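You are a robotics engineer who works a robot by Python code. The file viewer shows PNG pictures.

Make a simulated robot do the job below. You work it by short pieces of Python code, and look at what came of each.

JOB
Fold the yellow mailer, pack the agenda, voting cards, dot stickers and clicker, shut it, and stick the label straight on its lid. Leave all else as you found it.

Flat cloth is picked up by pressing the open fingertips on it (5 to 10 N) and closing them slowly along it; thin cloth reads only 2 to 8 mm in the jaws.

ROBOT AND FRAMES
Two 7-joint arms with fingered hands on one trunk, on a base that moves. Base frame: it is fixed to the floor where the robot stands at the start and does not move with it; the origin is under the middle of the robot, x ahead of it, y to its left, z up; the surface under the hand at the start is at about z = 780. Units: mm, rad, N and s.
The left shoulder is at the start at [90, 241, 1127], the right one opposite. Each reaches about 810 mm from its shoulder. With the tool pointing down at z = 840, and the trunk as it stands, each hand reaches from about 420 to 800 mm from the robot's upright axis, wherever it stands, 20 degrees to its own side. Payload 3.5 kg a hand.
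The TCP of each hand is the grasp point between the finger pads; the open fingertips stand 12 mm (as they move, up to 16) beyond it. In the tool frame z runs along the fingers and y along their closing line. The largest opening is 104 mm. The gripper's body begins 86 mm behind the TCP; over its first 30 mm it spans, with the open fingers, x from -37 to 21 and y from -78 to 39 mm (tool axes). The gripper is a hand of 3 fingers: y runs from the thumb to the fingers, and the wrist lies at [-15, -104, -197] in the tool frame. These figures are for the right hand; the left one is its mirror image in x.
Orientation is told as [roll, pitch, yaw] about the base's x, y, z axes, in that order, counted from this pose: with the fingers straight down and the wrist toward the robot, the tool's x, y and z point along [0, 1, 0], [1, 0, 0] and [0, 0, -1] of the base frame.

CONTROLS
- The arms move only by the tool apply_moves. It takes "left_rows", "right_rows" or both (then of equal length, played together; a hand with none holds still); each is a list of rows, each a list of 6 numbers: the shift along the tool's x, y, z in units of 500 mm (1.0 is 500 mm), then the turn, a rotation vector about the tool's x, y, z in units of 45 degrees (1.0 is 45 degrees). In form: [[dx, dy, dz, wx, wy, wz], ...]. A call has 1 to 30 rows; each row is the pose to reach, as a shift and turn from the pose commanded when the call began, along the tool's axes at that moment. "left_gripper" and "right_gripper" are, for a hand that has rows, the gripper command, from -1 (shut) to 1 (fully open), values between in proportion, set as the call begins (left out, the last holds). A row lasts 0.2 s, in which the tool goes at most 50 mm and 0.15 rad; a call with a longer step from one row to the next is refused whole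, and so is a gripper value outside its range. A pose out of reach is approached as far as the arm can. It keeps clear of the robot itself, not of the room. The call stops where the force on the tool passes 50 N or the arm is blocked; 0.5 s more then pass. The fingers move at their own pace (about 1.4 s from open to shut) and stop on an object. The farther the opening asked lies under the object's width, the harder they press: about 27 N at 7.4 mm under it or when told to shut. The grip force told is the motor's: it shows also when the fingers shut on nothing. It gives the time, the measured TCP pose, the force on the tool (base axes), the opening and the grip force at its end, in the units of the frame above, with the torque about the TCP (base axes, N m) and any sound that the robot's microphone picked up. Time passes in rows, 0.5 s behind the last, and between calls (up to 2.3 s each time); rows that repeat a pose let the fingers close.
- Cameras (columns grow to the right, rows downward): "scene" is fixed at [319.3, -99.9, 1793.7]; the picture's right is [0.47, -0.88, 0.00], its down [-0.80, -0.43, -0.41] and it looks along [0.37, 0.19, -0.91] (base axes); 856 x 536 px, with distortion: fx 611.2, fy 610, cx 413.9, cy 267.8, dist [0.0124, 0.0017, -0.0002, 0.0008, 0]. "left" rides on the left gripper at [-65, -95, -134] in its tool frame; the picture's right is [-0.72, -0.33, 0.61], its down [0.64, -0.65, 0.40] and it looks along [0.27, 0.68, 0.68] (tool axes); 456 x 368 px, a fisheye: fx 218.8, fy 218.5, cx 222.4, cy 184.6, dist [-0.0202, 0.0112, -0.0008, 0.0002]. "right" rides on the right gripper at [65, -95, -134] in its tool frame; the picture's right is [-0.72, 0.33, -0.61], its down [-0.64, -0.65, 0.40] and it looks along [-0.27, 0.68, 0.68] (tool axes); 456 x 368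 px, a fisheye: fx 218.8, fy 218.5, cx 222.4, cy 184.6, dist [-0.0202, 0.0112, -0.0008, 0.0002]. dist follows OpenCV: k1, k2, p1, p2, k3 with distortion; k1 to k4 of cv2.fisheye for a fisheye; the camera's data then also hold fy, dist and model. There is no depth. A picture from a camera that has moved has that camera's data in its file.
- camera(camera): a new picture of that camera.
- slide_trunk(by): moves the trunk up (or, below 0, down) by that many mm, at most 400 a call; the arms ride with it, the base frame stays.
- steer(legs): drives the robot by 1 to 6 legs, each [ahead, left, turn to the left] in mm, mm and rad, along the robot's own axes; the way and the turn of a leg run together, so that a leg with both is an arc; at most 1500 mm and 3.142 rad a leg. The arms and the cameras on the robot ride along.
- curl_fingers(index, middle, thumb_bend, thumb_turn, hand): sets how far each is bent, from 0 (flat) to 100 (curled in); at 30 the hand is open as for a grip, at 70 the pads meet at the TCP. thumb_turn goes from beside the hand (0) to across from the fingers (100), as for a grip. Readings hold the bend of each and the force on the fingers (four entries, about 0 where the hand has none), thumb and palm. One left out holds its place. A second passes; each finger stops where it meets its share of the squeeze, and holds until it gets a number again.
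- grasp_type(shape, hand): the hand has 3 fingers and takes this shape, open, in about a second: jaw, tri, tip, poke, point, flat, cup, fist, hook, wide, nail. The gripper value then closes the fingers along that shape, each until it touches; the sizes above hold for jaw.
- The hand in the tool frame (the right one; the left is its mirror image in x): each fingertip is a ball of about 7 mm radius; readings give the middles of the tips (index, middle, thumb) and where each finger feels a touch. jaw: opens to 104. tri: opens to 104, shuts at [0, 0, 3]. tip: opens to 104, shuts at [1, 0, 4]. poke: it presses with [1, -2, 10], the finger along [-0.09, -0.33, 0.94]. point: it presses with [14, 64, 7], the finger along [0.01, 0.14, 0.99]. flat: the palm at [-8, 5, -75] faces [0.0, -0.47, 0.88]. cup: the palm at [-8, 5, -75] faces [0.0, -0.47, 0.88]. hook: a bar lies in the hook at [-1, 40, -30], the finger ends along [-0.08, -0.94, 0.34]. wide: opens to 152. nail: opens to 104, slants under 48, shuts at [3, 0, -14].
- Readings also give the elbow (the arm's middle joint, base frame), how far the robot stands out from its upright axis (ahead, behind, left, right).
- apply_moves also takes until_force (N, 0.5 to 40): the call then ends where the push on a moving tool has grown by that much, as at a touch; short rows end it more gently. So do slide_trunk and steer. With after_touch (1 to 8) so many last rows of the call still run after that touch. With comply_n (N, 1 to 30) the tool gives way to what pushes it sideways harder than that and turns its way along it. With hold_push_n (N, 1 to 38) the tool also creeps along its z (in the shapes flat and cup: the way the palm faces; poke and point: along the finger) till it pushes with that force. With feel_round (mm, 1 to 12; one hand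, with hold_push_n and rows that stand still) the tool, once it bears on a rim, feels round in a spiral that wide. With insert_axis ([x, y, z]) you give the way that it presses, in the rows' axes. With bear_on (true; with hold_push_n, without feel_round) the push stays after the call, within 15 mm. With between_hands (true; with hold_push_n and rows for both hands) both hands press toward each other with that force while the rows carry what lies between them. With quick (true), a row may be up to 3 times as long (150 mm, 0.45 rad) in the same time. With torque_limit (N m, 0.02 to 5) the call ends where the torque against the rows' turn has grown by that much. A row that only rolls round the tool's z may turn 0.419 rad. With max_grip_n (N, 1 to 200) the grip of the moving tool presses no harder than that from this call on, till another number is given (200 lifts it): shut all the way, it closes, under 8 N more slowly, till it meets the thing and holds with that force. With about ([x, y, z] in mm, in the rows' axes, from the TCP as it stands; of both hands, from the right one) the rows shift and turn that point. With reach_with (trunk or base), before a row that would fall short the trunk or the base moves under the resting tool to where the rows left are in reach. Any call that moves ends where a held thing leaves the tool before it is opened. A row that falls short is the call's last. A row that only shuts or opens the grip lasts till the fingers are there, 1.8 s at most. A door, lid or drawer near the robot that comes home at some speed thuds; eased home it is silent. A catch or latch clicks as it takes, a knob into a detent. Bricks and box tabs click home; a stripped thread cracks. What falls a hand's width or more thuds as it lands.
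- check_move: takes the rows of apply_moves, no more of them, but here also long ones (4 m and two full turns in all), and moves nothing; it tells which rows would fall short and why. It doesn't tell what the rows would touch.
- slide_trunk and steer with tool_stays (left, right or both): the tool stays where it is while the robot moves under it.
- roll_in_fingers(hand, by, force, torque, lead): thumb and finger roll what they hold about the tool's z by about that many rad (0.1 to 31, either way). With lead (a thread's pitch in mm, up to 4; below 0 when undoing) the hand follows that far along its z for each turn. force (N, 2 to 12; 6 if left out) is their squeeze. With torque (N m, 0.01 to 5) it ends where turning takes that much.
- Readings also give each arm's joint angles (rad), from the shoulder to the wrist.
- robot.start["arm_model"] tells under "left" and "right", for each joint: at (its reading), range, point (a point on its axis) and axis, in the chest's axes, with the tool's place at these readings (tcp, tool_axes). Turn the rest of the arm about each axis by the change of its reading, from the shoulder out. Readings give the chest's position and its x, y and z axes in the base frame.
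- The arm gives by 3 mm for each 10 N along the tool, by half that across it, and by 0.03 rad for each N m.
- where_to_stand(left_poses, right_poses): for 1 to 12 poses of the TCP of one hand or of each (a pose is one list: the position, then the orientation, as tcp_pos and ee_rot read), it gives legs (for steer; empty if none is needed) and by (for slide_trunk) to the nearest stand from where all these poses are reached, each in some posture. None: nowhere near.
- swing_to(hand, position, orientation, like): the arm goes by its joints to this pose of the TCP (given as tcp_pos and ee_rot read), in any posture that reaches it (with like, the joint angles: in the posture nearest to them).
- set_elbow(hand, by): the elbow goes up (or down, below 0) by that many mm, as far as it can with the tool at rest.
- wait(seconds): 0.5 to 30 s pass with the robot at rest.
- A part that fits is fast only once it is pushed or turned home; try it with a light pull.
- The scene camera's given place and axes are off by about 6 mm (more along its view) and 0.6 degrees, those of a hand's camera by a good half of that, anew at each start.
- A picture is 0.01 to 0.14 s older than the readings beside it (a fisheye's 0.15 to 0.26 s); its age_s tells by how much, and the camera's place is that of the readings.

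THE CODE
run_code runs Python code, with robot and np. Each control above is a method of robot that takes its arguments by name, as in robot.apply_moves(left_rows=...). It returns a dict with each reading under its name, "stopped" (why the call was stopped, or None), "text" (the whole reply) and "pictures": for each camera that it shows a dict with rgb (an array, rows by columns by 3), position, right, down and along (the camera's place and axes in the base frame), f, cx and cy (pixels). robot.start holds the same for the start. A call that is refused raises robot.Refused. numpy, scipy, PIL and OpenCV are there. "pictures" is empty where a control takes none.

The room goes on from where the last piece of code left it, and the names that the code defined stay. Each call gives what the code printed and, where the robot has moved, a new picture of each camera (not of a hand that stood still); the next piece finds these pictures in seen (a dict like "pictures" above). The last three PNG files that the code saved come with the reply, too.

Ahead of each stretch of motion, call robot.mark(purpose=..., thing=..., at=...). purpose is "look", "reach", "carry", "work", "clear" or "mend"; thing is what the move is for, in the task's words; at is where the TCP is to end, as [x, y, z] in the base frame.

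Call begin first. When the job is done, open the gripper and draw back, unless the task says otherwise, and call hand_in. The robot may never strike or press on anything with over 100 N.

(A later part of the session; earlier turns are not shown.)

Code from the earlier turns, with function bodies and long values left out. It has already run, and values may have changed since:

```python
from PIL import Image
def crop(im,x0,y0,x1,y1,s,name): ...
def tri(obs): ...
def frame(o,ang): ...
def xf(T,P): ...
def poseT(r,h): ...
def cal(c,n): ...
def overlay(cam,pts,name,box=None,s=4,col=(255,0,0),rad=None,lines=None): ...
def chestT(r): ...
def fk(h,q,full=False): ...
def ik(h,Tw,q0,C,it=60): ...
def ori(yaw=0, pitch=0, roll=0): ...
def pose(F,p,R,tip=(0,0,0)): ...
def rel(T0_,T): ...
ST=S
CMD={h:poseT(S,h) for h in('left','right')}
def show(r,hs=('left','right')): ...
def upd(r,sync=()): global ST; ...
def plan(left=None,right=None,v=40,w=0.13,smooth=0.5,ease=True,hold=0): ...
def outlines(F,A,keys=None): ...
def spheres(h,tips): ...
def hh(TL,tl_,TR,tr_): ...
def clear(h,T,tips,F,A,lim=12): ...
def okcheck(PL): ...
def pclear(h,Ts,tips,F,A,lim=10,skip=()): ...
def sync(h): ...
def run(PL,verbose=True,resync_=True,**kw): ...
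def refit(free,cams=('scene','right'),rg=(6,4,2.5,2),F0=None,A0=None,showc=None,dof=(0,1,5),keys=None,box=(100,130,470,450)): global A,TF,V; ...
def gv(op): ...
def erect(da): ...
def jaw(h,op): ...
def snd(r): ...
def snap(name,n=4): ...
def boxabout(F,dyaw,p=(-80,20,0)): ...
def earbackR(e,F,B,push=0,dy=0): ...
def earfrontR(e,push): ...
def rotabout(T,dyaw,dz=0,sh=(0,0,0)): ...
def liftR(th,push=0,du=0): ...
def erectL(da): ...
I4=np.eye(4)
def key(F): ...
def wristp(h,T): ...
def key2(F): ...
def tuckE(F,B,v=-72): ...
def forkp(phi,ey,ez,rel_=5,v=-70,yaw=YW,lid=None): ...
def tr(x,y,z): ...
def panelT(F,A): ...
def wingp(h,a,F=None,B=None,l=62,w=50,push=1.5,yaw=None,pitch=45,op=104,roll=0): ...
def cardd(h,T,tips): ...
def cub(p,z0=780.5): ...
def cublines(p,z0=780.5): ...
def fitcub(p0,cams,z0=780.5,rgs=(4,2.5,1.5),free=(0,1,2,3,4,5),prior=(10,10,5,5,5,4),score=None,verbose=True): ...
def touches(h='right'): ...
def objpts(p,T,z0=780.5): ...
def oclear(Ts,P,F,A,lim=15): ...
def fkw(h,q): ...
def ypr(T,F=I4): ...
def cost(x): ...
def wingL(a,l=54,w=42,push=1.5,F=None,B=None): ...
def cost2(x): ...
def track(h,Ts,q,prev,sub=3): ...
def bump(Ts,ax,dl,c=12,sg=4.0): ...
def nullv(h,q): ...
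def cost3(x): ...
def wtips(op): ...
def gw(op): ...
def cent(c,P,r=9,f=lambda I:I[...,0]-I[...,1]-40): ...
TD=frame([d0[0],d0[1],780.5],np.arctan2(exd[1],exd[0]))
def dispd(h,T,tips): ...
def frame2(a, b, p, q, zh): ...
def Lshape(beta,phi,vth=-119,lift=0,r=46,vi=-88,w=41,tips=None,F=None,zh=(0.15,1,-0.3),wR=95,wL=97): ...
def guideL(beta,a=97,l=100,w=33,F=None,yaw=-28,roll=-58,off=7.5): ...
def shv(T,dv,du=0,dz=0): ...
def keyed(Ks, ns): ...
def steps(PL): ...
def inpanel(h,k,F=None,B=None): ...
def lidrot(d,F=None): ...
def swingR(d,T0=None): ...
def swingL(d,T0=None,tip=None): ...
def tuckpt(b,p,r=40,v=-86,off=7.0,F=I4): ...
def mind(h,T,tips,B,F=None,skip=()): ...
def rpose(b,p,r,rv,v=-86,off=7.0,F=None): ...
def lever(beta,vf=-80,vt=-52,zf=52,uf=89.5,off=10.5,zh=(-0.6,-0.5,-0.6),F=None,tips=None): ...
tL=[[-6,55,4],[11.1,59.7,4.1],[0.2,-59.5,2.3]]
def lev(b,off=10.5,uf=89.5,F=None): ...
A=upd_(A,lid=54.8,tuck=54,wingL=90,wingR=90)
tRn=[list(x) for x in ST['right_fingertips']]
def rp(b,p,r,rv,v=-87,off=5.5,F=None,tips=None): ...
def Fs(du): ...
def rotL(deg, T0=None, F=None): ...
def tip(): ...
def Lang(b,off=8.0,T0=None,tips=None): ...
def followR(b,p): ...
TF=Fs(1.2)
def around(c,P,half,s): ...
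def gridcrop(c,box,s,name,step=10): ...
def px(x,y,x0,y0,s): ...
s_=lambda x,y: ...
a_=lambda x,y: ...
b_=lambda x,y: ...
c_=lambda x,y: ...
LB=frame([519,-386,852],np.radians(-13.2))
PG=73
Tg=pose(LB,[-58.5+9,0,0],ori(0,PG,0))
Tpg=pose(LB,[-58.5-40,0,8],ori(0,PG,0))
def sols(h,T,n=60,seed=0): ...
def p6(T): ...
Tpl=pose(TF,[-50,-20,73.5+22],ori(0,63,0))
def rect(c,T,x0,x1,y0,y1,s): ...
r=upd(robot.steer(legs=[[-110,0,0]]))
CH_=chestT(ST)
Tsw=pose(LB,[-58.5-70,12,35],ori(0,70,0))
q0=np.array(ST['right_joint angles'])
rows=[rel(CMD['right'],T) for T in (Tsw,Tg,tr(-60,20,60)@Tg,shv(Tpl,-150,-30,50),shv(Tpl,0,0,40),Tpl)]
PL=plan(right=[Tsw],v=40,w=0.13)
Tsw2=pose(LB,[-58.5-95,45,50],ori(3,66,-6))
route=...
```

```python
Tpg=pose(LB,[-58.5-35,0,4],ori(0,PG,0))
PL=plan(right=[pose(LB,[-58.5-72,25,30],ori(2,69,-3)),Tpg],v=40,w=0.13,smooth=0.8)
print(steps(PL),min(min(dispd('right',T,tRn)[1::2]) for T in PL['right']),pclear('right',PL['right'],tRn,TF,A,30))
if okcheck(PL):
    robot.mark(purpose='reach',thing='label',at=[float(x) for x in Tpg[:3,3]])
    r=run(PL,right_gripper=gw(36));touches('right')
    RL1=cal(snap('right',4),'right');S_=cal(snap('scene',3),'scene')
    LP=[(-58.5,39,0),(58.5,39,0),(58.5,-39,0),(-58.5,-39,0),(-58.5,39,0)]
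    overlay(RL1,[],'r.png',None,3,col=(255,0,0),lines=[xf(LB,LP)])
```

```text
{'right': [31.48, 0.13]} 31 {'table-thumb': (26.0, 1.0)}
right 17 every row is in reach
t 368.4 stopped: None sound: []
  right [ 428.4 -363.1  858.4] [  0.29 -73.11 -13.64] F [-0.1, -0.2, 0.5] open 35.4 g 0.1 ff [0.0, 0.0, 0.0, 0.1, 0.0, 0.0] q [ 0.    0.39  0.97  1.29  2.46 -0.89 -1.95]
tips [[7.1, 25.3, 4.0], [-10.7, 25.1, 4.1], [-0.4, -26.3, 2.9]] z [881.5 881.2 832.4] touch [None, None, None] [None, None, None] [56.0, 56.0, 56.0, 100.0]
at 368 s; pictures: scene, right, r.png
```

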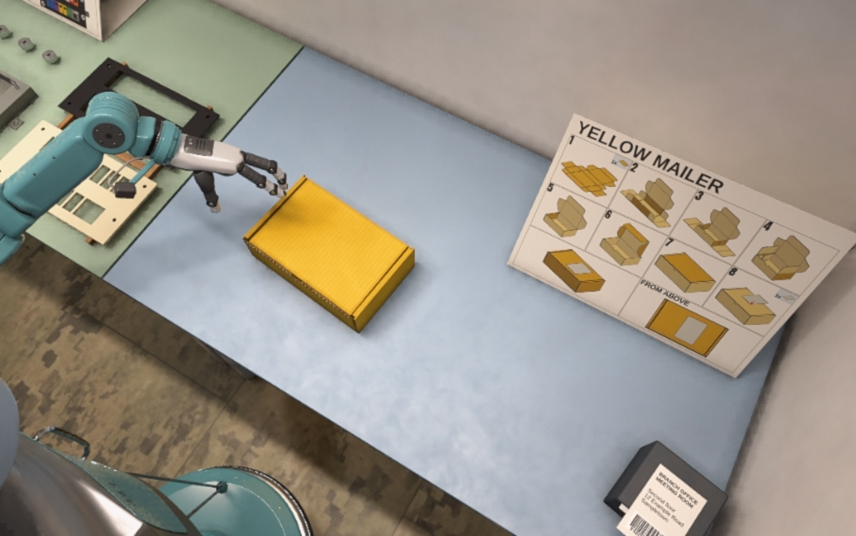

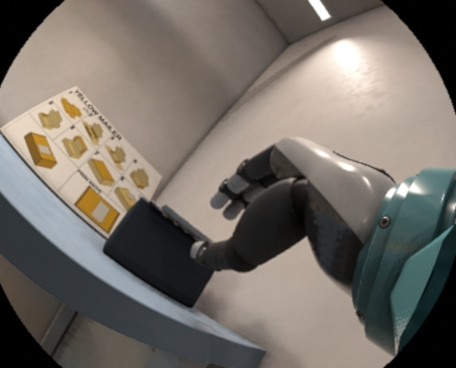

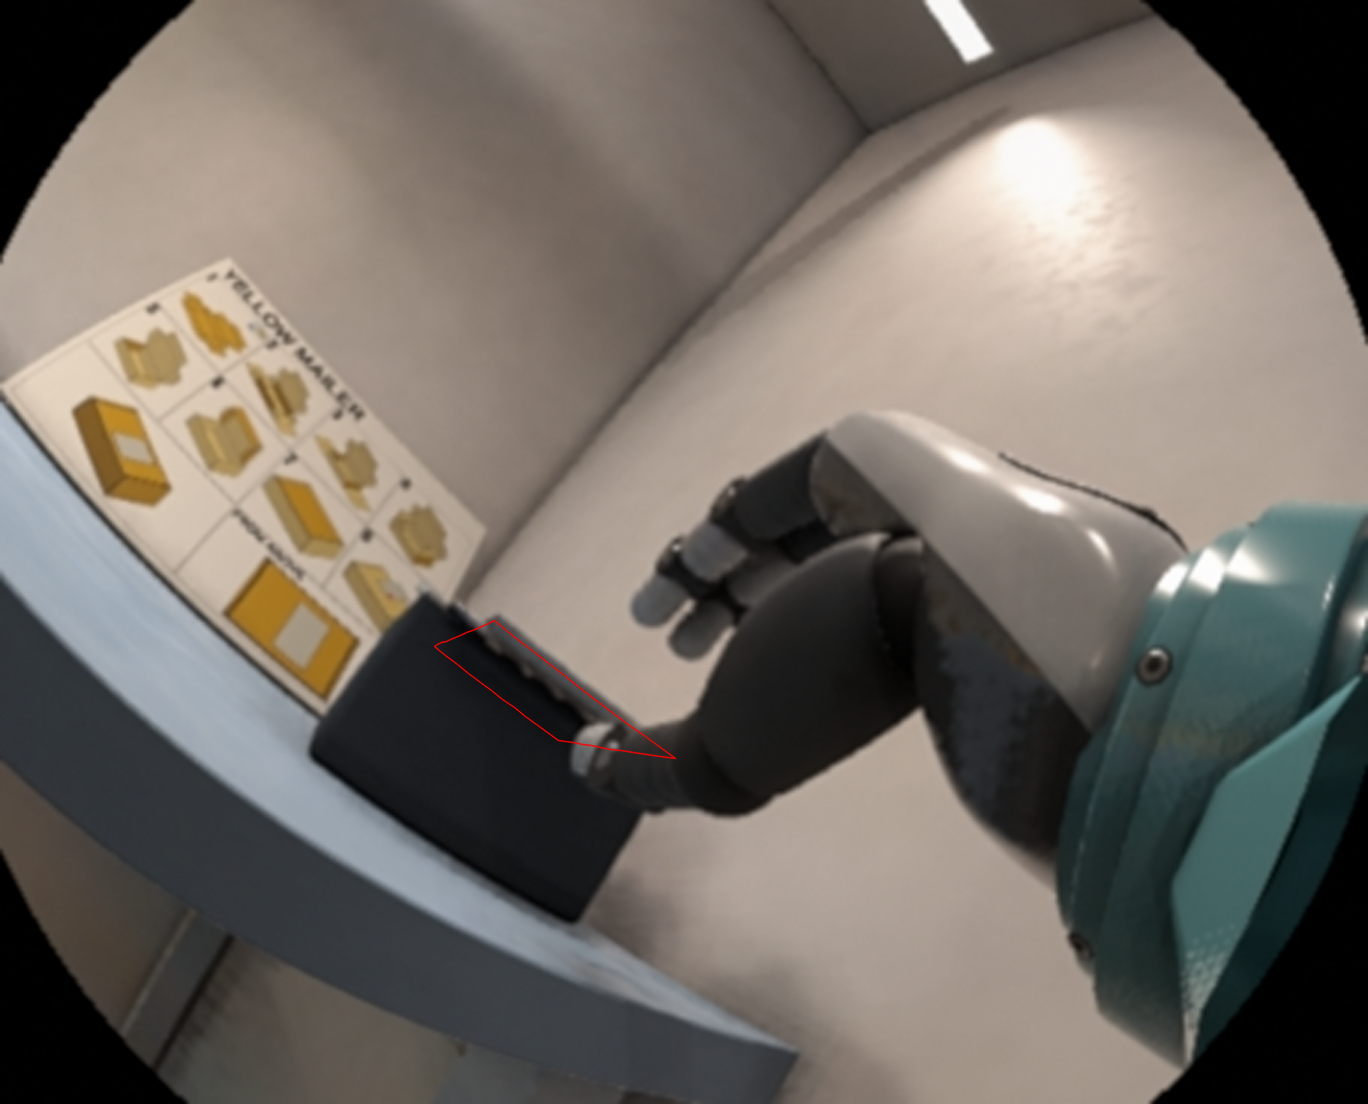

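```python
im=RL1['rgb'].astype(float);g=(np.clip(im/160,0,1)**0.6*255).astype(np.uint8);c=dict(RL1);c['rgb']=g
a=overlay(c,[],None,(130,185,230,265),9);b=overlay(c,[],None,(130,185,230,265),9,lines=[xf(tr(0,0,2)@LB,LP),xf(TD,[(-10.3,-6.4,69),(-10.3,-110,69)])])
Image.fromarray(np.hstack([a,b])).save('a.png');print(np.round(RL1['position']))
```

```text
[ 285. -262.  803.]
at 368 s; pictures: a.png
```

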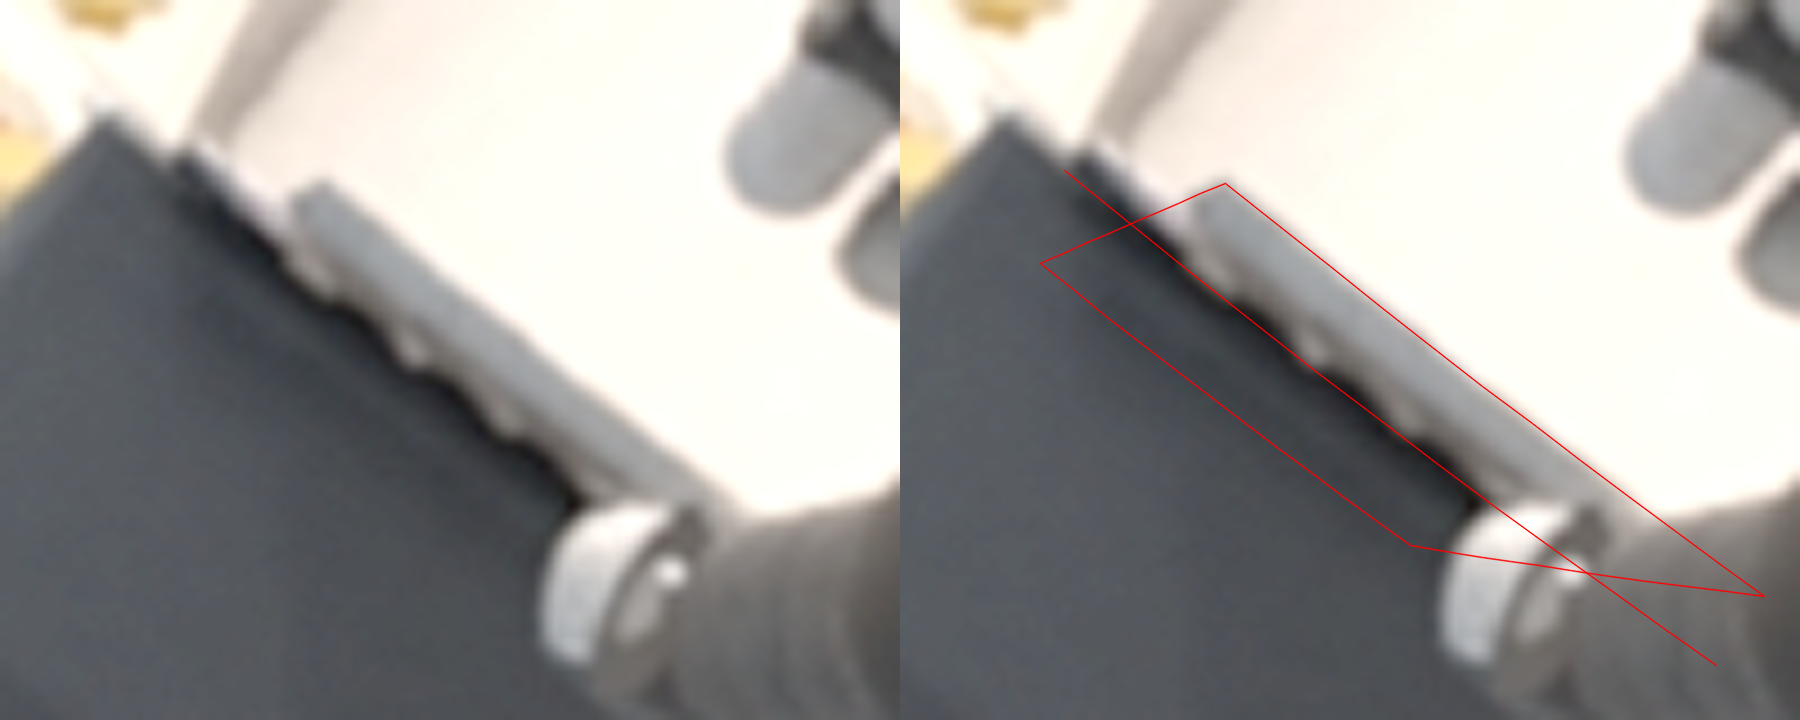

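```python
LB=frame([519,-386,854],np.radians(-13.2));Tg=pose(LB,[-58.5+12,0,1.2],ori(0,PG,0))
robot.mark(purpose='reach',thing='label',at=[float(x) for x in Tg[:3,3]])
r=run(plan(right=[Tg],v=12),right_gripper=gw(24),until_force=3);touches('right')
if not r['stopped']:
    r=run({'right':[CMD['right']]*8},right_gripper=-1,max_grip_n=10);touches('right');print(snd(r))
    RL2=cal(snap('right',4),'right');overlay(RL2,[],'r.png',(100,130,330,330),5,col=(255,0,0),lines=[xf(LB,LP)])
```

```text
t 370.7 stopped: None sound: []
  right [ 474.5 -374.7  856. ] [  0.11 -73.05 -13.58] F [0.3, 0.2, -0.3] open 25.5 g 0.0 ff [0.0, 0.0, 0.0, 0.0, 0.1, 0.0] q [ 0.14  0.45  0.91  1.16  2.42 -0.88 -1.99]
tips [[6.7, 18.6, 4.1], [-10.6, 18.5, 4.4], [0.0, -19.3, 3.1]] z [872.6 872.4 836.6] touch [None, None, None] [None, None, None] [61.0, 61.0, 60.0, 100.0]
t 373.5 stopped: None sound: []
  right [ 473.5 -375.5  856.8] [  0.29 -73.05 -13.64] F [0.3, -0.2, 3.6] open 0.0 g 10.1 ff [8.3, 2.4, 0.0, 0.0, 7.5, 0.0] q [ 0.15  0.45  0.91  1.16  2.42 -0.88 -1.99]
tips [[6.0, 3.8, 4.1], [-10.9, 4.8, 3.1], [-0.2, -7.3, 3.2]] z [859.2 860.5 848.9] touch [[6.3, -0.4, 6.2], [-11.4, -0.1, 4.4], [-0.4, -1.7, -0.1]] [854.6, 855.4, 855.2] [70.0, 71.0, 70.0, 100.0]
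['t: 373.5']
at 374 s; pictures: scene, right, r.png
```

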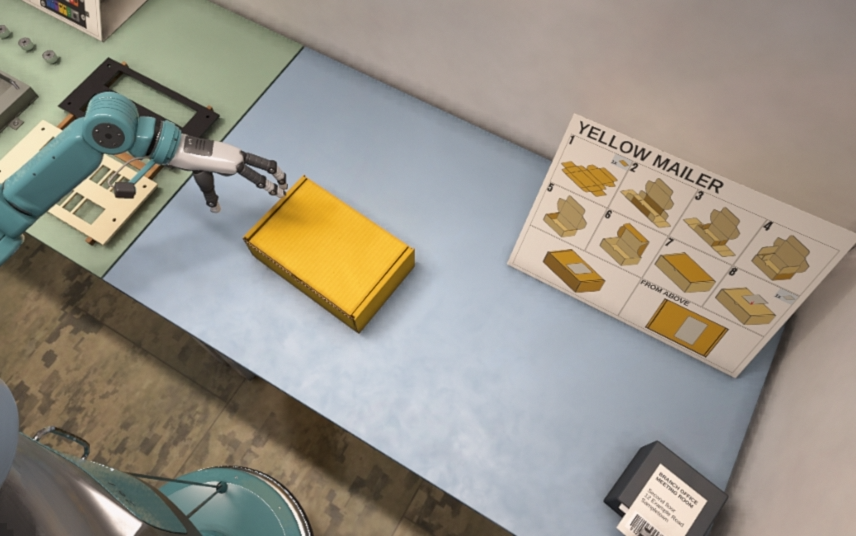

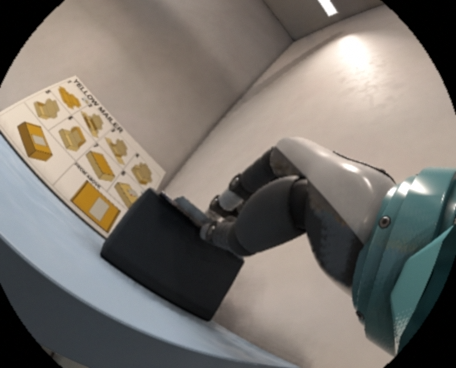

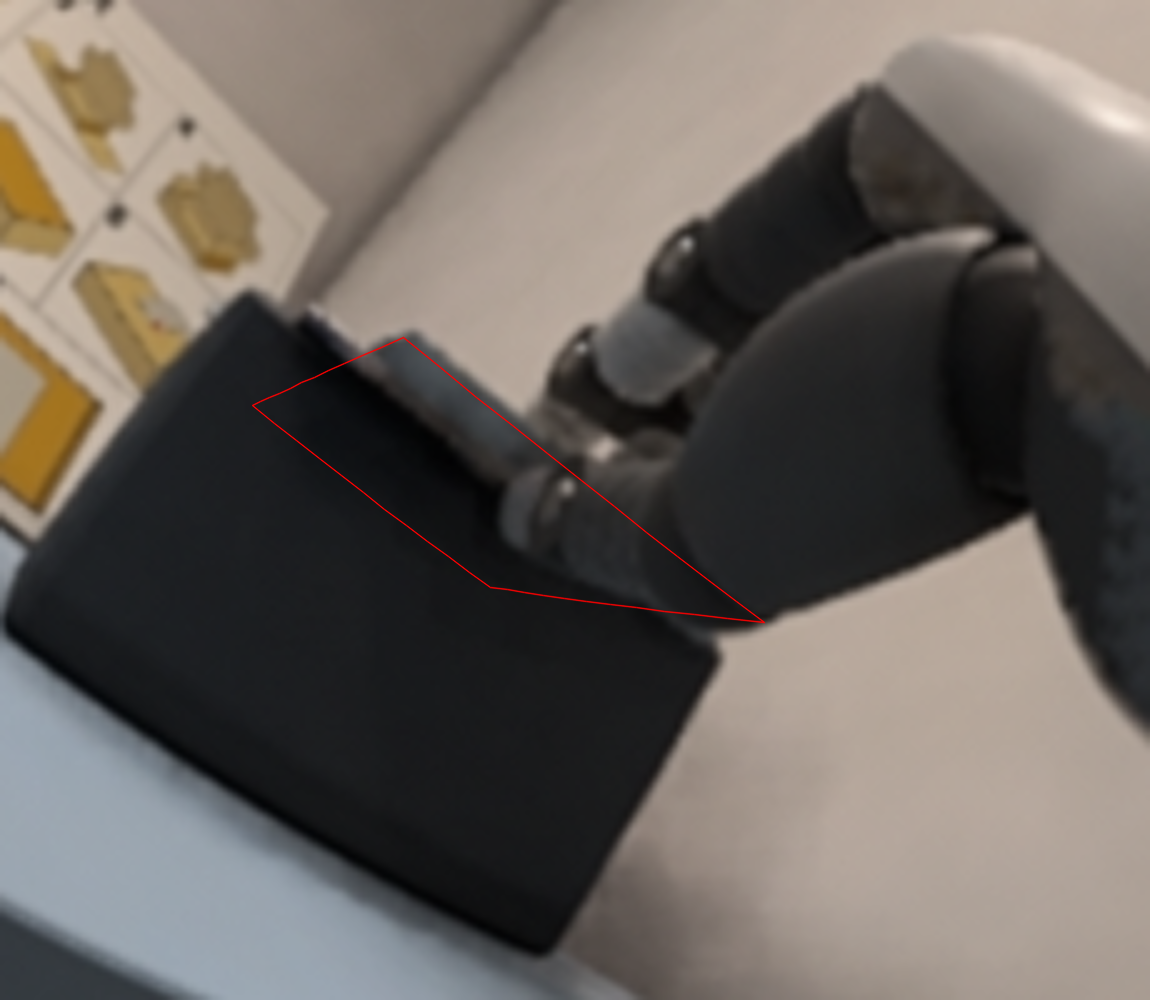

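```python
def shl(T,d): return LB@tr(*d)@np.linalg.inv(LB)@T
Tg_m=poseT(ST,'right');LBH=np.linalg.inv(Tg_m)@tr(0,0,1)@LB
W=[shl(CMD['right'],(-5,0,10)),shl(CMD['right'],(-22,2,48))]
robot.mark(purpose='carry',thing='label',at=[float(x) for x in W[-1][:3,3]])
r=run(plan(right=W,v=7),until_force=6);touches('right');print(snd(r))
RL3=cal(snap('right',4),'right');S_=cal(snap('scene',4),'scene');Lf=cal(snap('left',4),'left')
L_=poseT(ST,'right')@LBH
overlay(RL3,[],'r.png',(80,130,310,330),5,col=(255,0,0),lines=[xf(L_,LP)]);overlay(S_,[],'s.png',(590,420,750,536),6,col=(255,0,0),lines=[xf(L_,LP)])
```

```text
t 374.7 stopped: stopped in row 3 (right hand): the force on the tool changed by as much as was asked; the commanded pose now lies on the row's line, as far along as the tool got sound: []
  right [ 472.4 -374.7  859.7] [  0.29 -72.99 -13.69] F [0.1, -1.0, 1.6] open 0.0 g 10.2 ff [8.1, 2.1, 0.1, 0.1, 8.3, 0.1] q [ 0.14  0.45  0.92  1.18  2.41 -0.87 -1.97]
tips [[6.0, 3.8, 4.1], [-10.9, 4.8, 3.1], [0.4, -7.2, 1.9]] z [862.1 863.4 852.3] touch [[6.7, -0.5, 4.7], [-11.3, -0.5, 3.3], [0.0, -1.7, 2.3]] [857.9, 858.2, 857.4] [70.0, 71.0, 70.0, 100.0]
['t: 374.7', "stopped in row 3 (right hand): the force on the tool changed by as much as was asked; the commanded pose now lies on the row's line, as far along as the tool got"]
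at 375 s; pictures: scene, right, r.png, s.png
```

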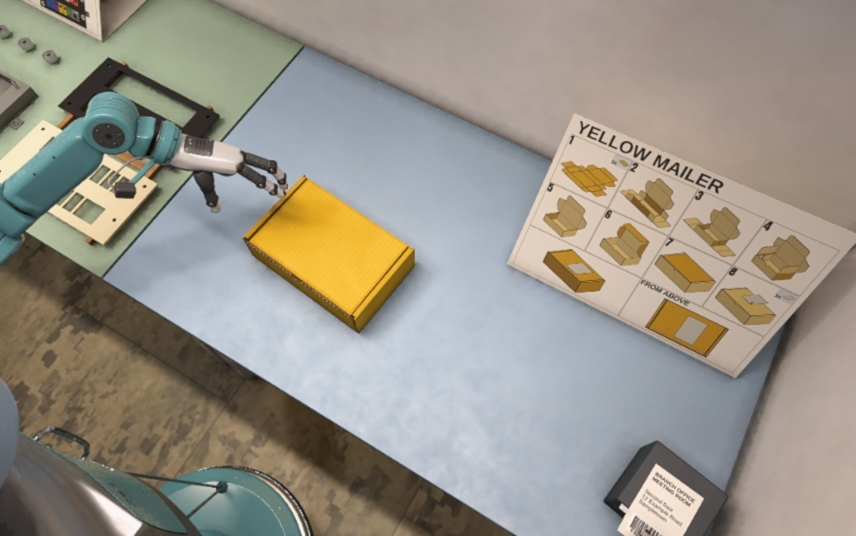

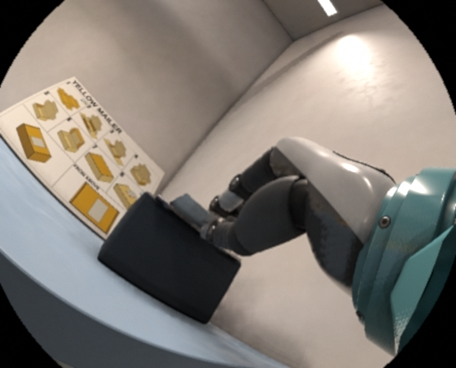

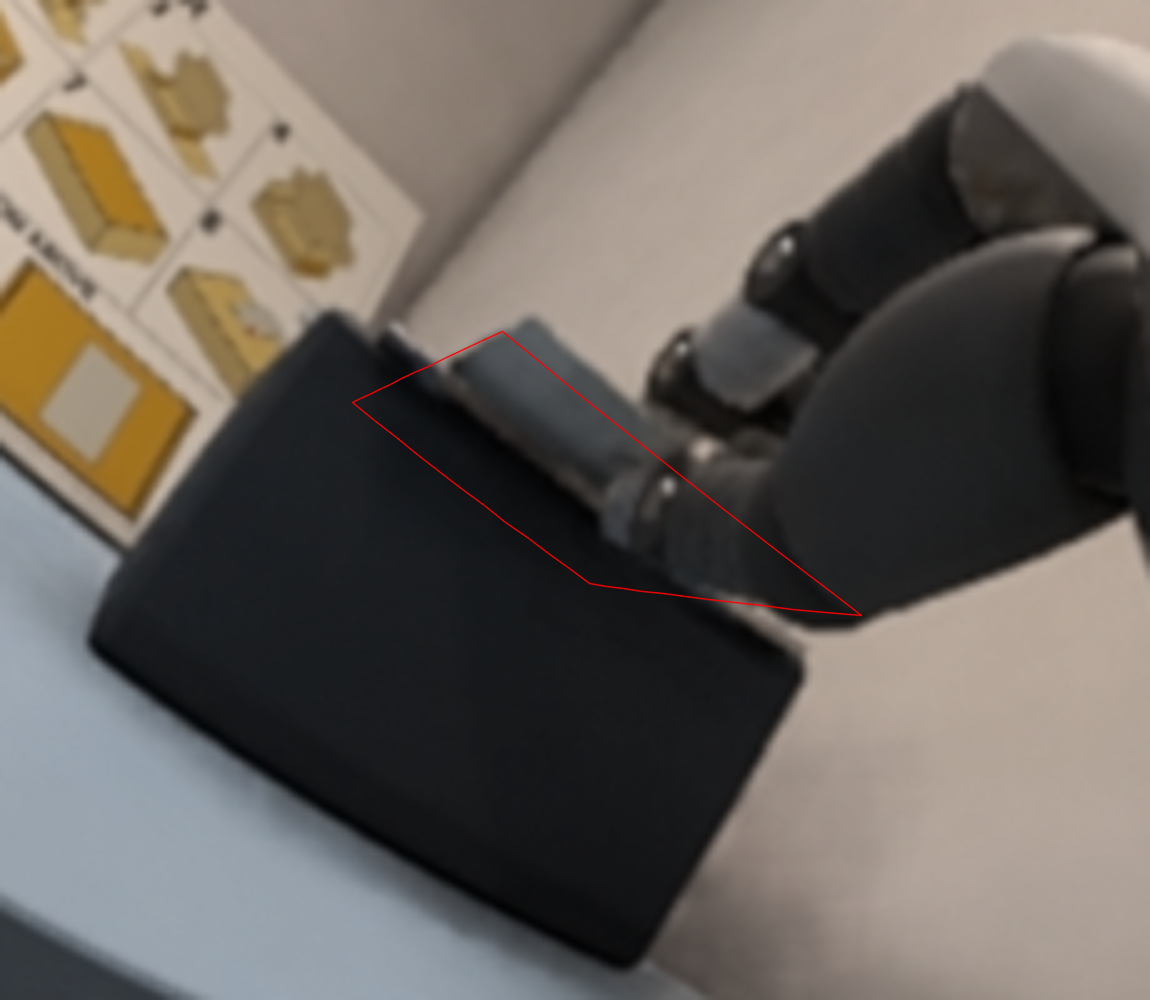

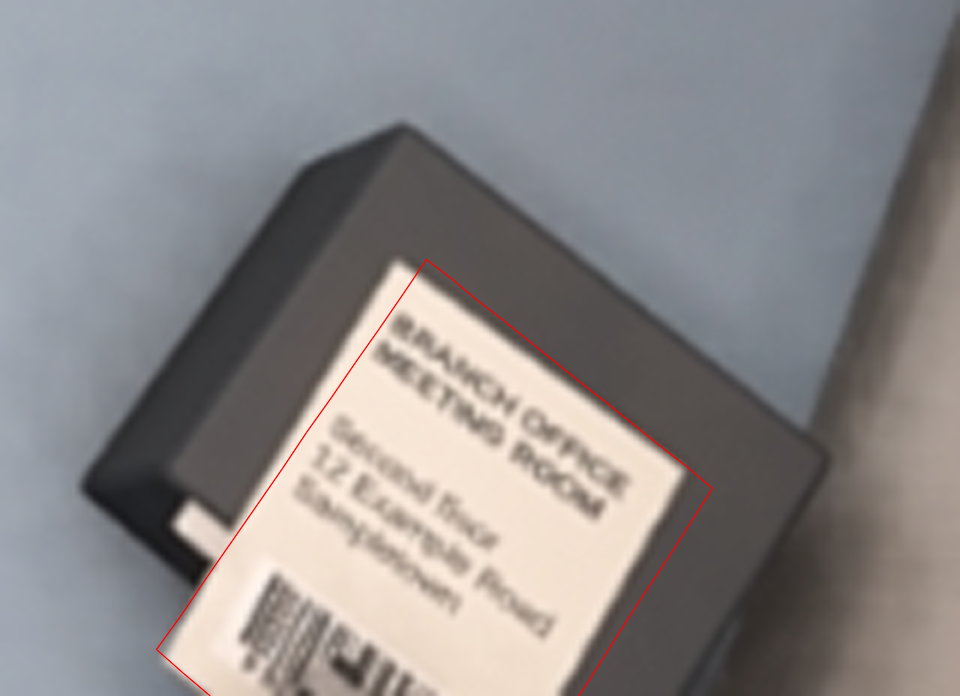

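```python
W=[shl(CMD['right'],(-4,1,20)),shl(CMD['right'],(-12,8,62))]
robot.mark(purpose='carry',thing='label',at=[float(x) for x in W[-1][:3,3]])
r=run(plan(right=W,v=10),until_force=8);touches('right');print(snd(r))
RL3=cal(snap('right',4),'right');S_=cal(snap('scene',4),'scene');Lf=cal(snap('left',4),'left')
L_=poseT(ST,'right')@LBH
overlay(RL3,[],'r.png',(80,130,310,330),5,col=(255,0,0),lines=[xf(L_,LP)]);overlay(S_,[],'s.png',(590,420,750,536),6,col=(255,0,0),lines=[xf(L_,LP)])
Image.fromarray(around(Lf,L_[:3,3],40,10)).save('l.png')
```

```text
t 377.7 stopped: None sound: []
  right [ 460.1 -363.8  922.8] [  0.17 -72.99 -13.64] F [-0.7, 1.0, -0.6] open 0.0 g 10.1 ff [5.8, 2.5, 0.1, 0.0, 8.6, 0.0] q [ 0.01  0.45  0.93  1.48  2.36 -0.69 -1.76]
tips [[5.8, 3.3, 3.7], [-10.9, 4.8, 3.1], [0.4, -7.2, 1.9]] z [924.9 926.5 915.4] touch [[5.6, -1.4, 4.2], [-11.5, -0.1, 2.7], [0.3, -0.8, 2.7]] [920.2, 921.9, 921.2] [70.0, 71.0, 70.0, 100.0]
['t: 377.7']
at 378 s; pictures: scene, right, r.png, s.png, l.png
```

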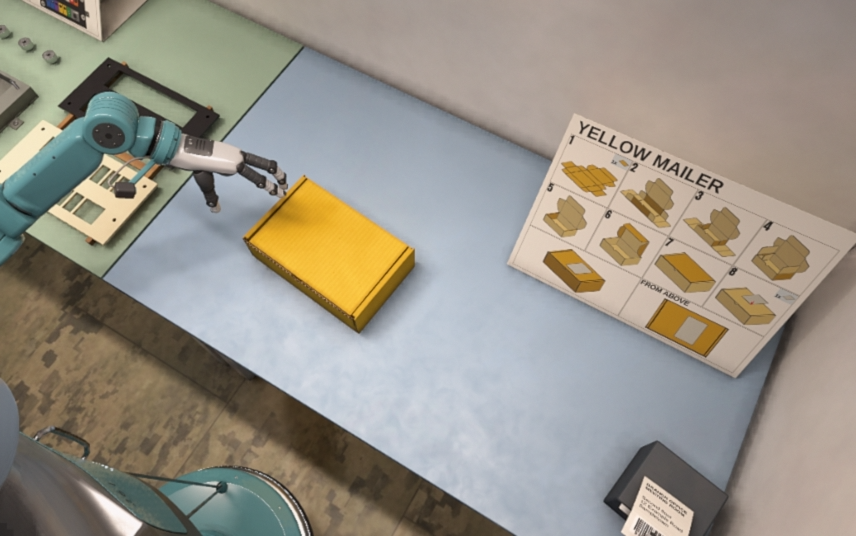

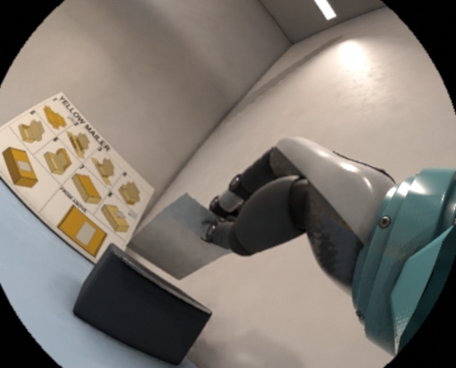

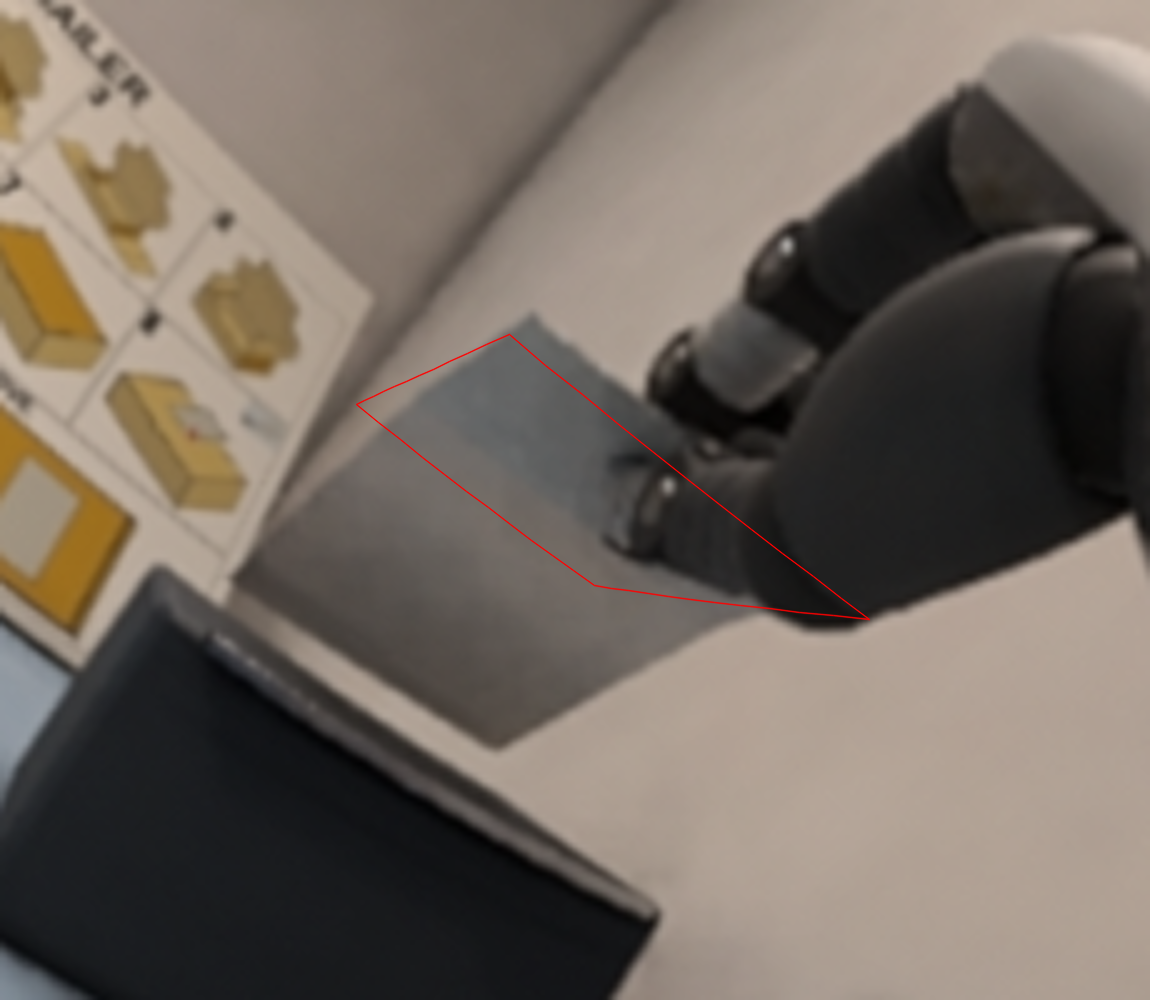

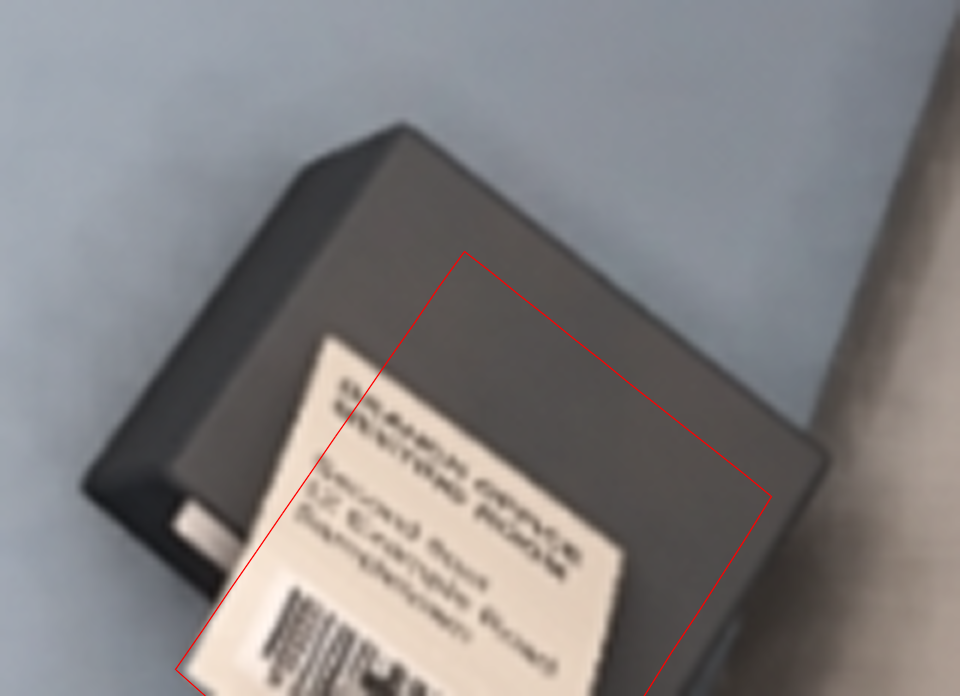

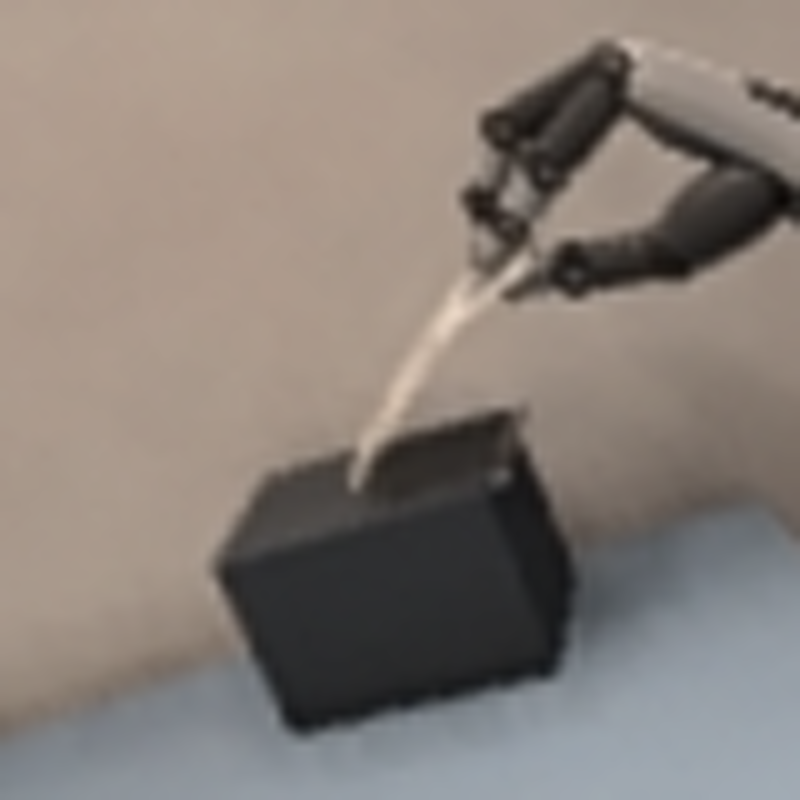

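```python
r_=lambda x,y:(RL3,px(x,y,80,130,5));s_=lambda x,y:(S_,px(x,y,590,420,6))
TRm=poseT(ST,'right');HF=frame(TRm[:3,3],np.radians(-13.6))
for n,o in (('FL',[r_(232,578),s_(328,333)]),('FR',[r_(497,748),s_(627,551)]),('NL',[r_(533,313),s_(180,668)])):
    p,e=tri(o);print(n,p.round(1),np.round(e,1),'hand-level frame',xf(np.linalg.inv(HF),p).round(1),'tool',xf(np.linalg.inv(TRm),p).round(1))
g=(np.clip((RL3['rgb'].astype(float)-40)/130,0,1)*255).astype(np.uint8);crop(g,115,180,245,290,9,'a.png')
```

```text
FL [ 553.2 -343.4  868. ] [0.6 0.6] hand-level frame [ 85.7  41.7 -54.8] tool [ 41.5 -27.3  98.1]
FR [ 539.9 -418.5  870.6] [0.4 0.4] hand-level frame [ 90.4 -34.4 -52.2] tool [-34.7 -23.5 101.6]
NL [ 457.4 -323.3  925.7] [0.7 0.7] hand-level frame [-12.1  38.7   2.9] tool [ 38.8  -0.7 -12.4]
at 378 s; pictures: a.png
```

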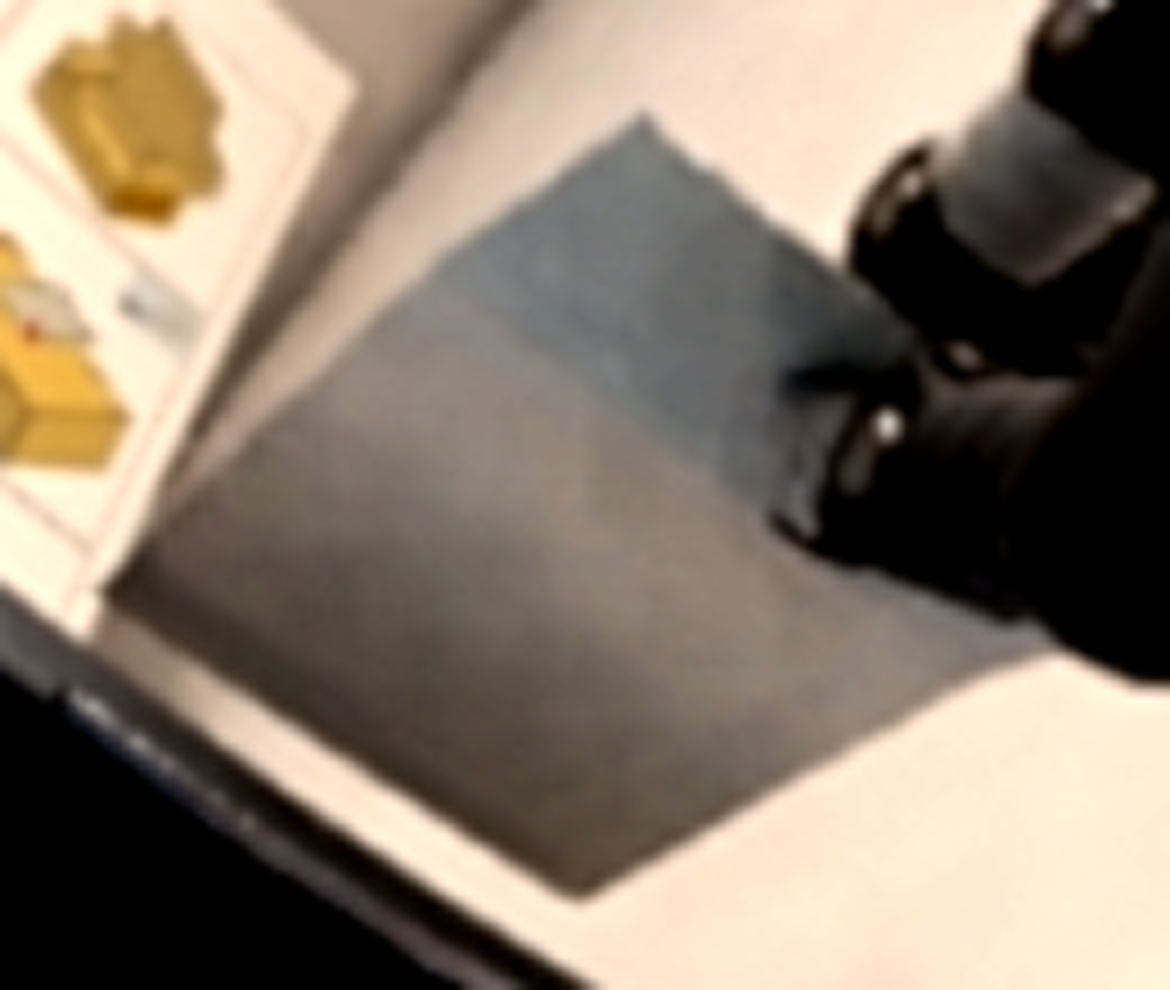

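```python
CH_=chestT(ST);ZL=73.5
Thov=pose(TF,[-30,-23,ZL+53+20],ori(-3,72,0))
W=[shl(CMD['right'],(-10,25,16)),pose(I4,[480,-200,952],ori(-12,70,0)),pose(I4,[540,40,955],ori(-11,70,0)),shv(Thov,-45,-12,14),Thov]
tLc=jaw('left',6)
Lpre=pose(TF,[58,52,128],ori(-50,4,0));Lpin=pose(TF,[42,-20,ZL+10.5],ori(-50,3,0))
PL=plan(right=W,left=[Lpre],v=36,w=0.12,smooth=0.9);print(steps(PL),okcheck(PL))
qq=track('right',PL['right'],np.array(ST['right_joint angles']),CMD['right'],2);print(qq.round(2))
print(track('left',[Lpre,Lpin],np.array(ST['left_joint angles']),CMD['left'],6).round(2))
print(pclear('right',PL['right'],jaw('right',0),TF,A,40),pclear('left',PL['left'],tL,TF,A,30))
Tend=pose(TF,[-45,-22,ZL+21],ori(-3,64,0))
print(hh(Lpre,tLc,Thov,jaw('right',0)),hh(Lpin,tLc,Tend,jaw('right',0)),hh(shv(Lpin,0,-30),tLc,Tend,jaw('right',0)),min((hh(a,tL,b,jaw('right',0)) for a,b in zip(PL['left'],PL['right'])),key=lambda x:x[2]))
print(robot.check_move(right_rows=[rel(CMD['right'],T) for T in PL['right']+[shv(Thov,0,0,-20),Tend,shv(Tend,0,-45,0)]])['text'][:300],clear('right',Tend,jaw('right',0),TF,A,30),clear('right',shv(Thov,0,0,-20),jaw('right',0),TF,A,30))
```

```text
left 19 every row is in reach
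right 19 every row is in reach
{'left': [6.78, 0.01], 'right': [35.59, 0.01]} True
[[-0.03  0.42  0.92  1.57  2.35 -0.64 -1.73  0.  ]
 [-0.09  0.38  0.89  1.73  2.31 -0.54 -1.68  0.  ]
 [-0.15  0.34  0.83  1.87  2.27 -0.43 -1.64  0.  ]
 [-0.2   0.32  0.76  1.99  2.23 -0.32 -1.61  0.  ]
 [-0.25  0.31  0.67  2.1   2.19 -0.2  -1.59  0.  ]
 [-0.28  0.32  0.57  2.19  2.14 -0.08 -1.59  0.  ]
 [-0.3   0.33  0.46  2.26  2.11  0.04 -1.61  0.  ]
 [-0.29  0.34  0.33  2.31  2.08  0.15 -1.66  0.  ]
 [-0.26  0.34  0.19  2.34  2.06  0.26 -1.73  0.  ]
 [-0.21  0.32  0.06  2.36  2.04  0.34 -1.81  0.  ]
 [-0.15  0.28 -0.06  2.36  2.    0.4  -1.89  0.  ]
 [-0.1   0.21 -0.17  2.34  1.95  0.44 -1.95  0.  ]
 [-0.04  0.13 -0.26  2.29  1.86  0.46 -1.97  0.  ]
 [ 0.01  0.03 -0.33  2.21  1.74  0.46 -1.96  0.01]
 [ 0.06 -0.04 -0.4   2.12  1.61  0.49 -1.9   0.01]
 [ 0.12 -0.1  -0.46  2.01  1.49  0.53 -1.83  0.  ]
 [ 0.18 -0.15 -0.52  1.89  1.39  0.6  -1.76  0.  ]
 [ 0.25 -0.19 -0.57  1.76  1.31  0.67 -1.69  0.  ]
 [ 0.29 -0.21 -0.59  1.68  1.27  0.71 -1.65  0.  ]]
[[ 1.45  0.13 -0.85  0.87  1.19 -1.19 -0.48  0.06]
 [ 1.38  0.01 -0.93  0.87  1.09 -1.09 -0.36  0.  ]]
{} {}
('index1', 'index', 87) ('cam', 'palm', 43) ('thumb', 'index', 22) ('cam', 'palm', 93)
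every row is in reach
right fingertips at the last pose, as now bent (base frame): [[575.0, 256.0, 879.0], [571.0, 240.0, 881.0], [567.0, 252.0, 870.0]] ['front-thumb 6', 'lid-thumb 6', 'tuck-thumb 11'] ['front-thumb1 26']
at 378 s; pictures: scene
```

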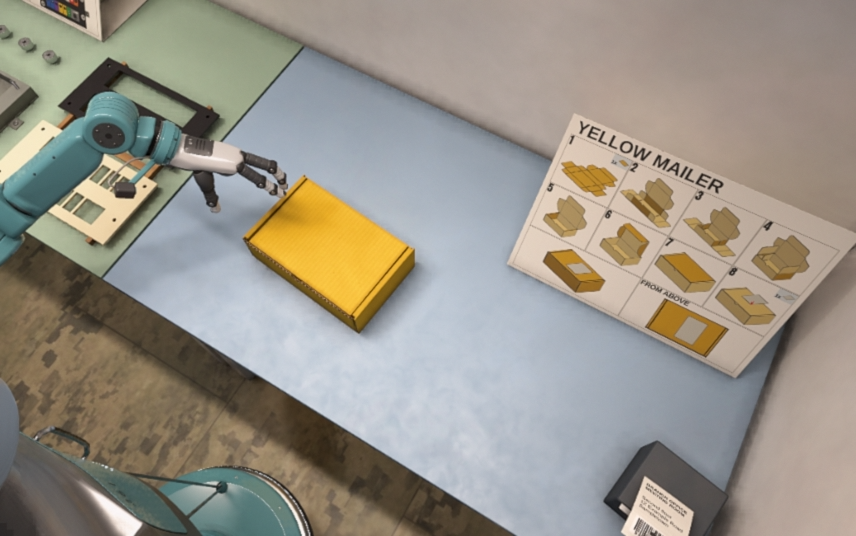

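```python
robot.mark(purpose='carry',thing='label',at=[float(x) for x in Thov[:3,3]])
r=run(PL,left_gripper=gv(6));touches('right');touches('left');print(snd(r),r['right_elbow'])
refit(['lid'],cams=('scene','left'),showc=('right',))
V={nm:cal(snap(nm,4),nm) for nm in('scene','left','right')}
TGT=[(-58.5,19,ZL),(58.5,19,ZL),(58.5,-59,ZL),(-58.5,-59,ZL),(-58.5,19,ZL)]
overlay(V['scene'],[],'s.png',(240,170,430,340),6,col=(0,0,255),lines=[xf(TF,TGT)]+outlines(TF,A,['lid']))
overlay(V['left'],[],'l.png',None,3,col=(0,0,255),lines=[xf(TF,TGT)]+outlines(TF,A,['lid']))
overlay(V['right'],[],'r.png',(40,130,310,368),4,col=(0,0,255),lines=[xf(TF,TGT)]+outlines(TF,A,['lid']))
```

```text
t 382.0 stopped: None sound: []
  left [727.4 302.6 911.2] [  0.23  -3.95 -59.07] F [0.1, 0.7, 0.0] open 5.2 g 0.0 ff [0.1, 0.1, 0.1, 0.0, 0.0, 0.0] q [ 1.45  0.13 -0.84  0.87  1.19 -1.19 -0.49]
  right [627.2 241.8 929.6] [ -0.11 -72.14 -11.92] F [-0.3, 0.5, -0.2] open 0.0 g 9.9 ff [6.0, 2.8, 0.1, 0.1, 8.4, 0.0] q [ 0.48  0.01 -0.87  1.68  1.58  1.03 -1.71]
tips [[5.8, 3.3, 3.7], [-10.9, 4.8, 3.1], [0.4, -7.2, 1.9]] z [931.6 933.2 922.2] touch [[6.1, -1.4, 4.0], [-10.6, 0.4, 2.8], [1.1, -2.2, 2.7]] [927.0, 929.1, 926.7] [70.0, 71.0, 69.0, 100.0]
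tips [[-6.2, 10.0, 3.7], [10.3, 10.9, 4.1], [0.1, -10.9, 3.5]] z [908.2 907.9 907. ] touch [None, None, None] [None, None, None] [68.0, 68.0, 68.0, 100.0]
['t: 382.0'] [227.0, 69.0, 840.9]
fit [660.5 257.  783.    0.    0.   -8.6] {'lid': (np.float64(89.5), 0.3)} n [407, 225] med 1.12
at 382 s; pictures: scene, right, left, s.png, l.png, r.png
```

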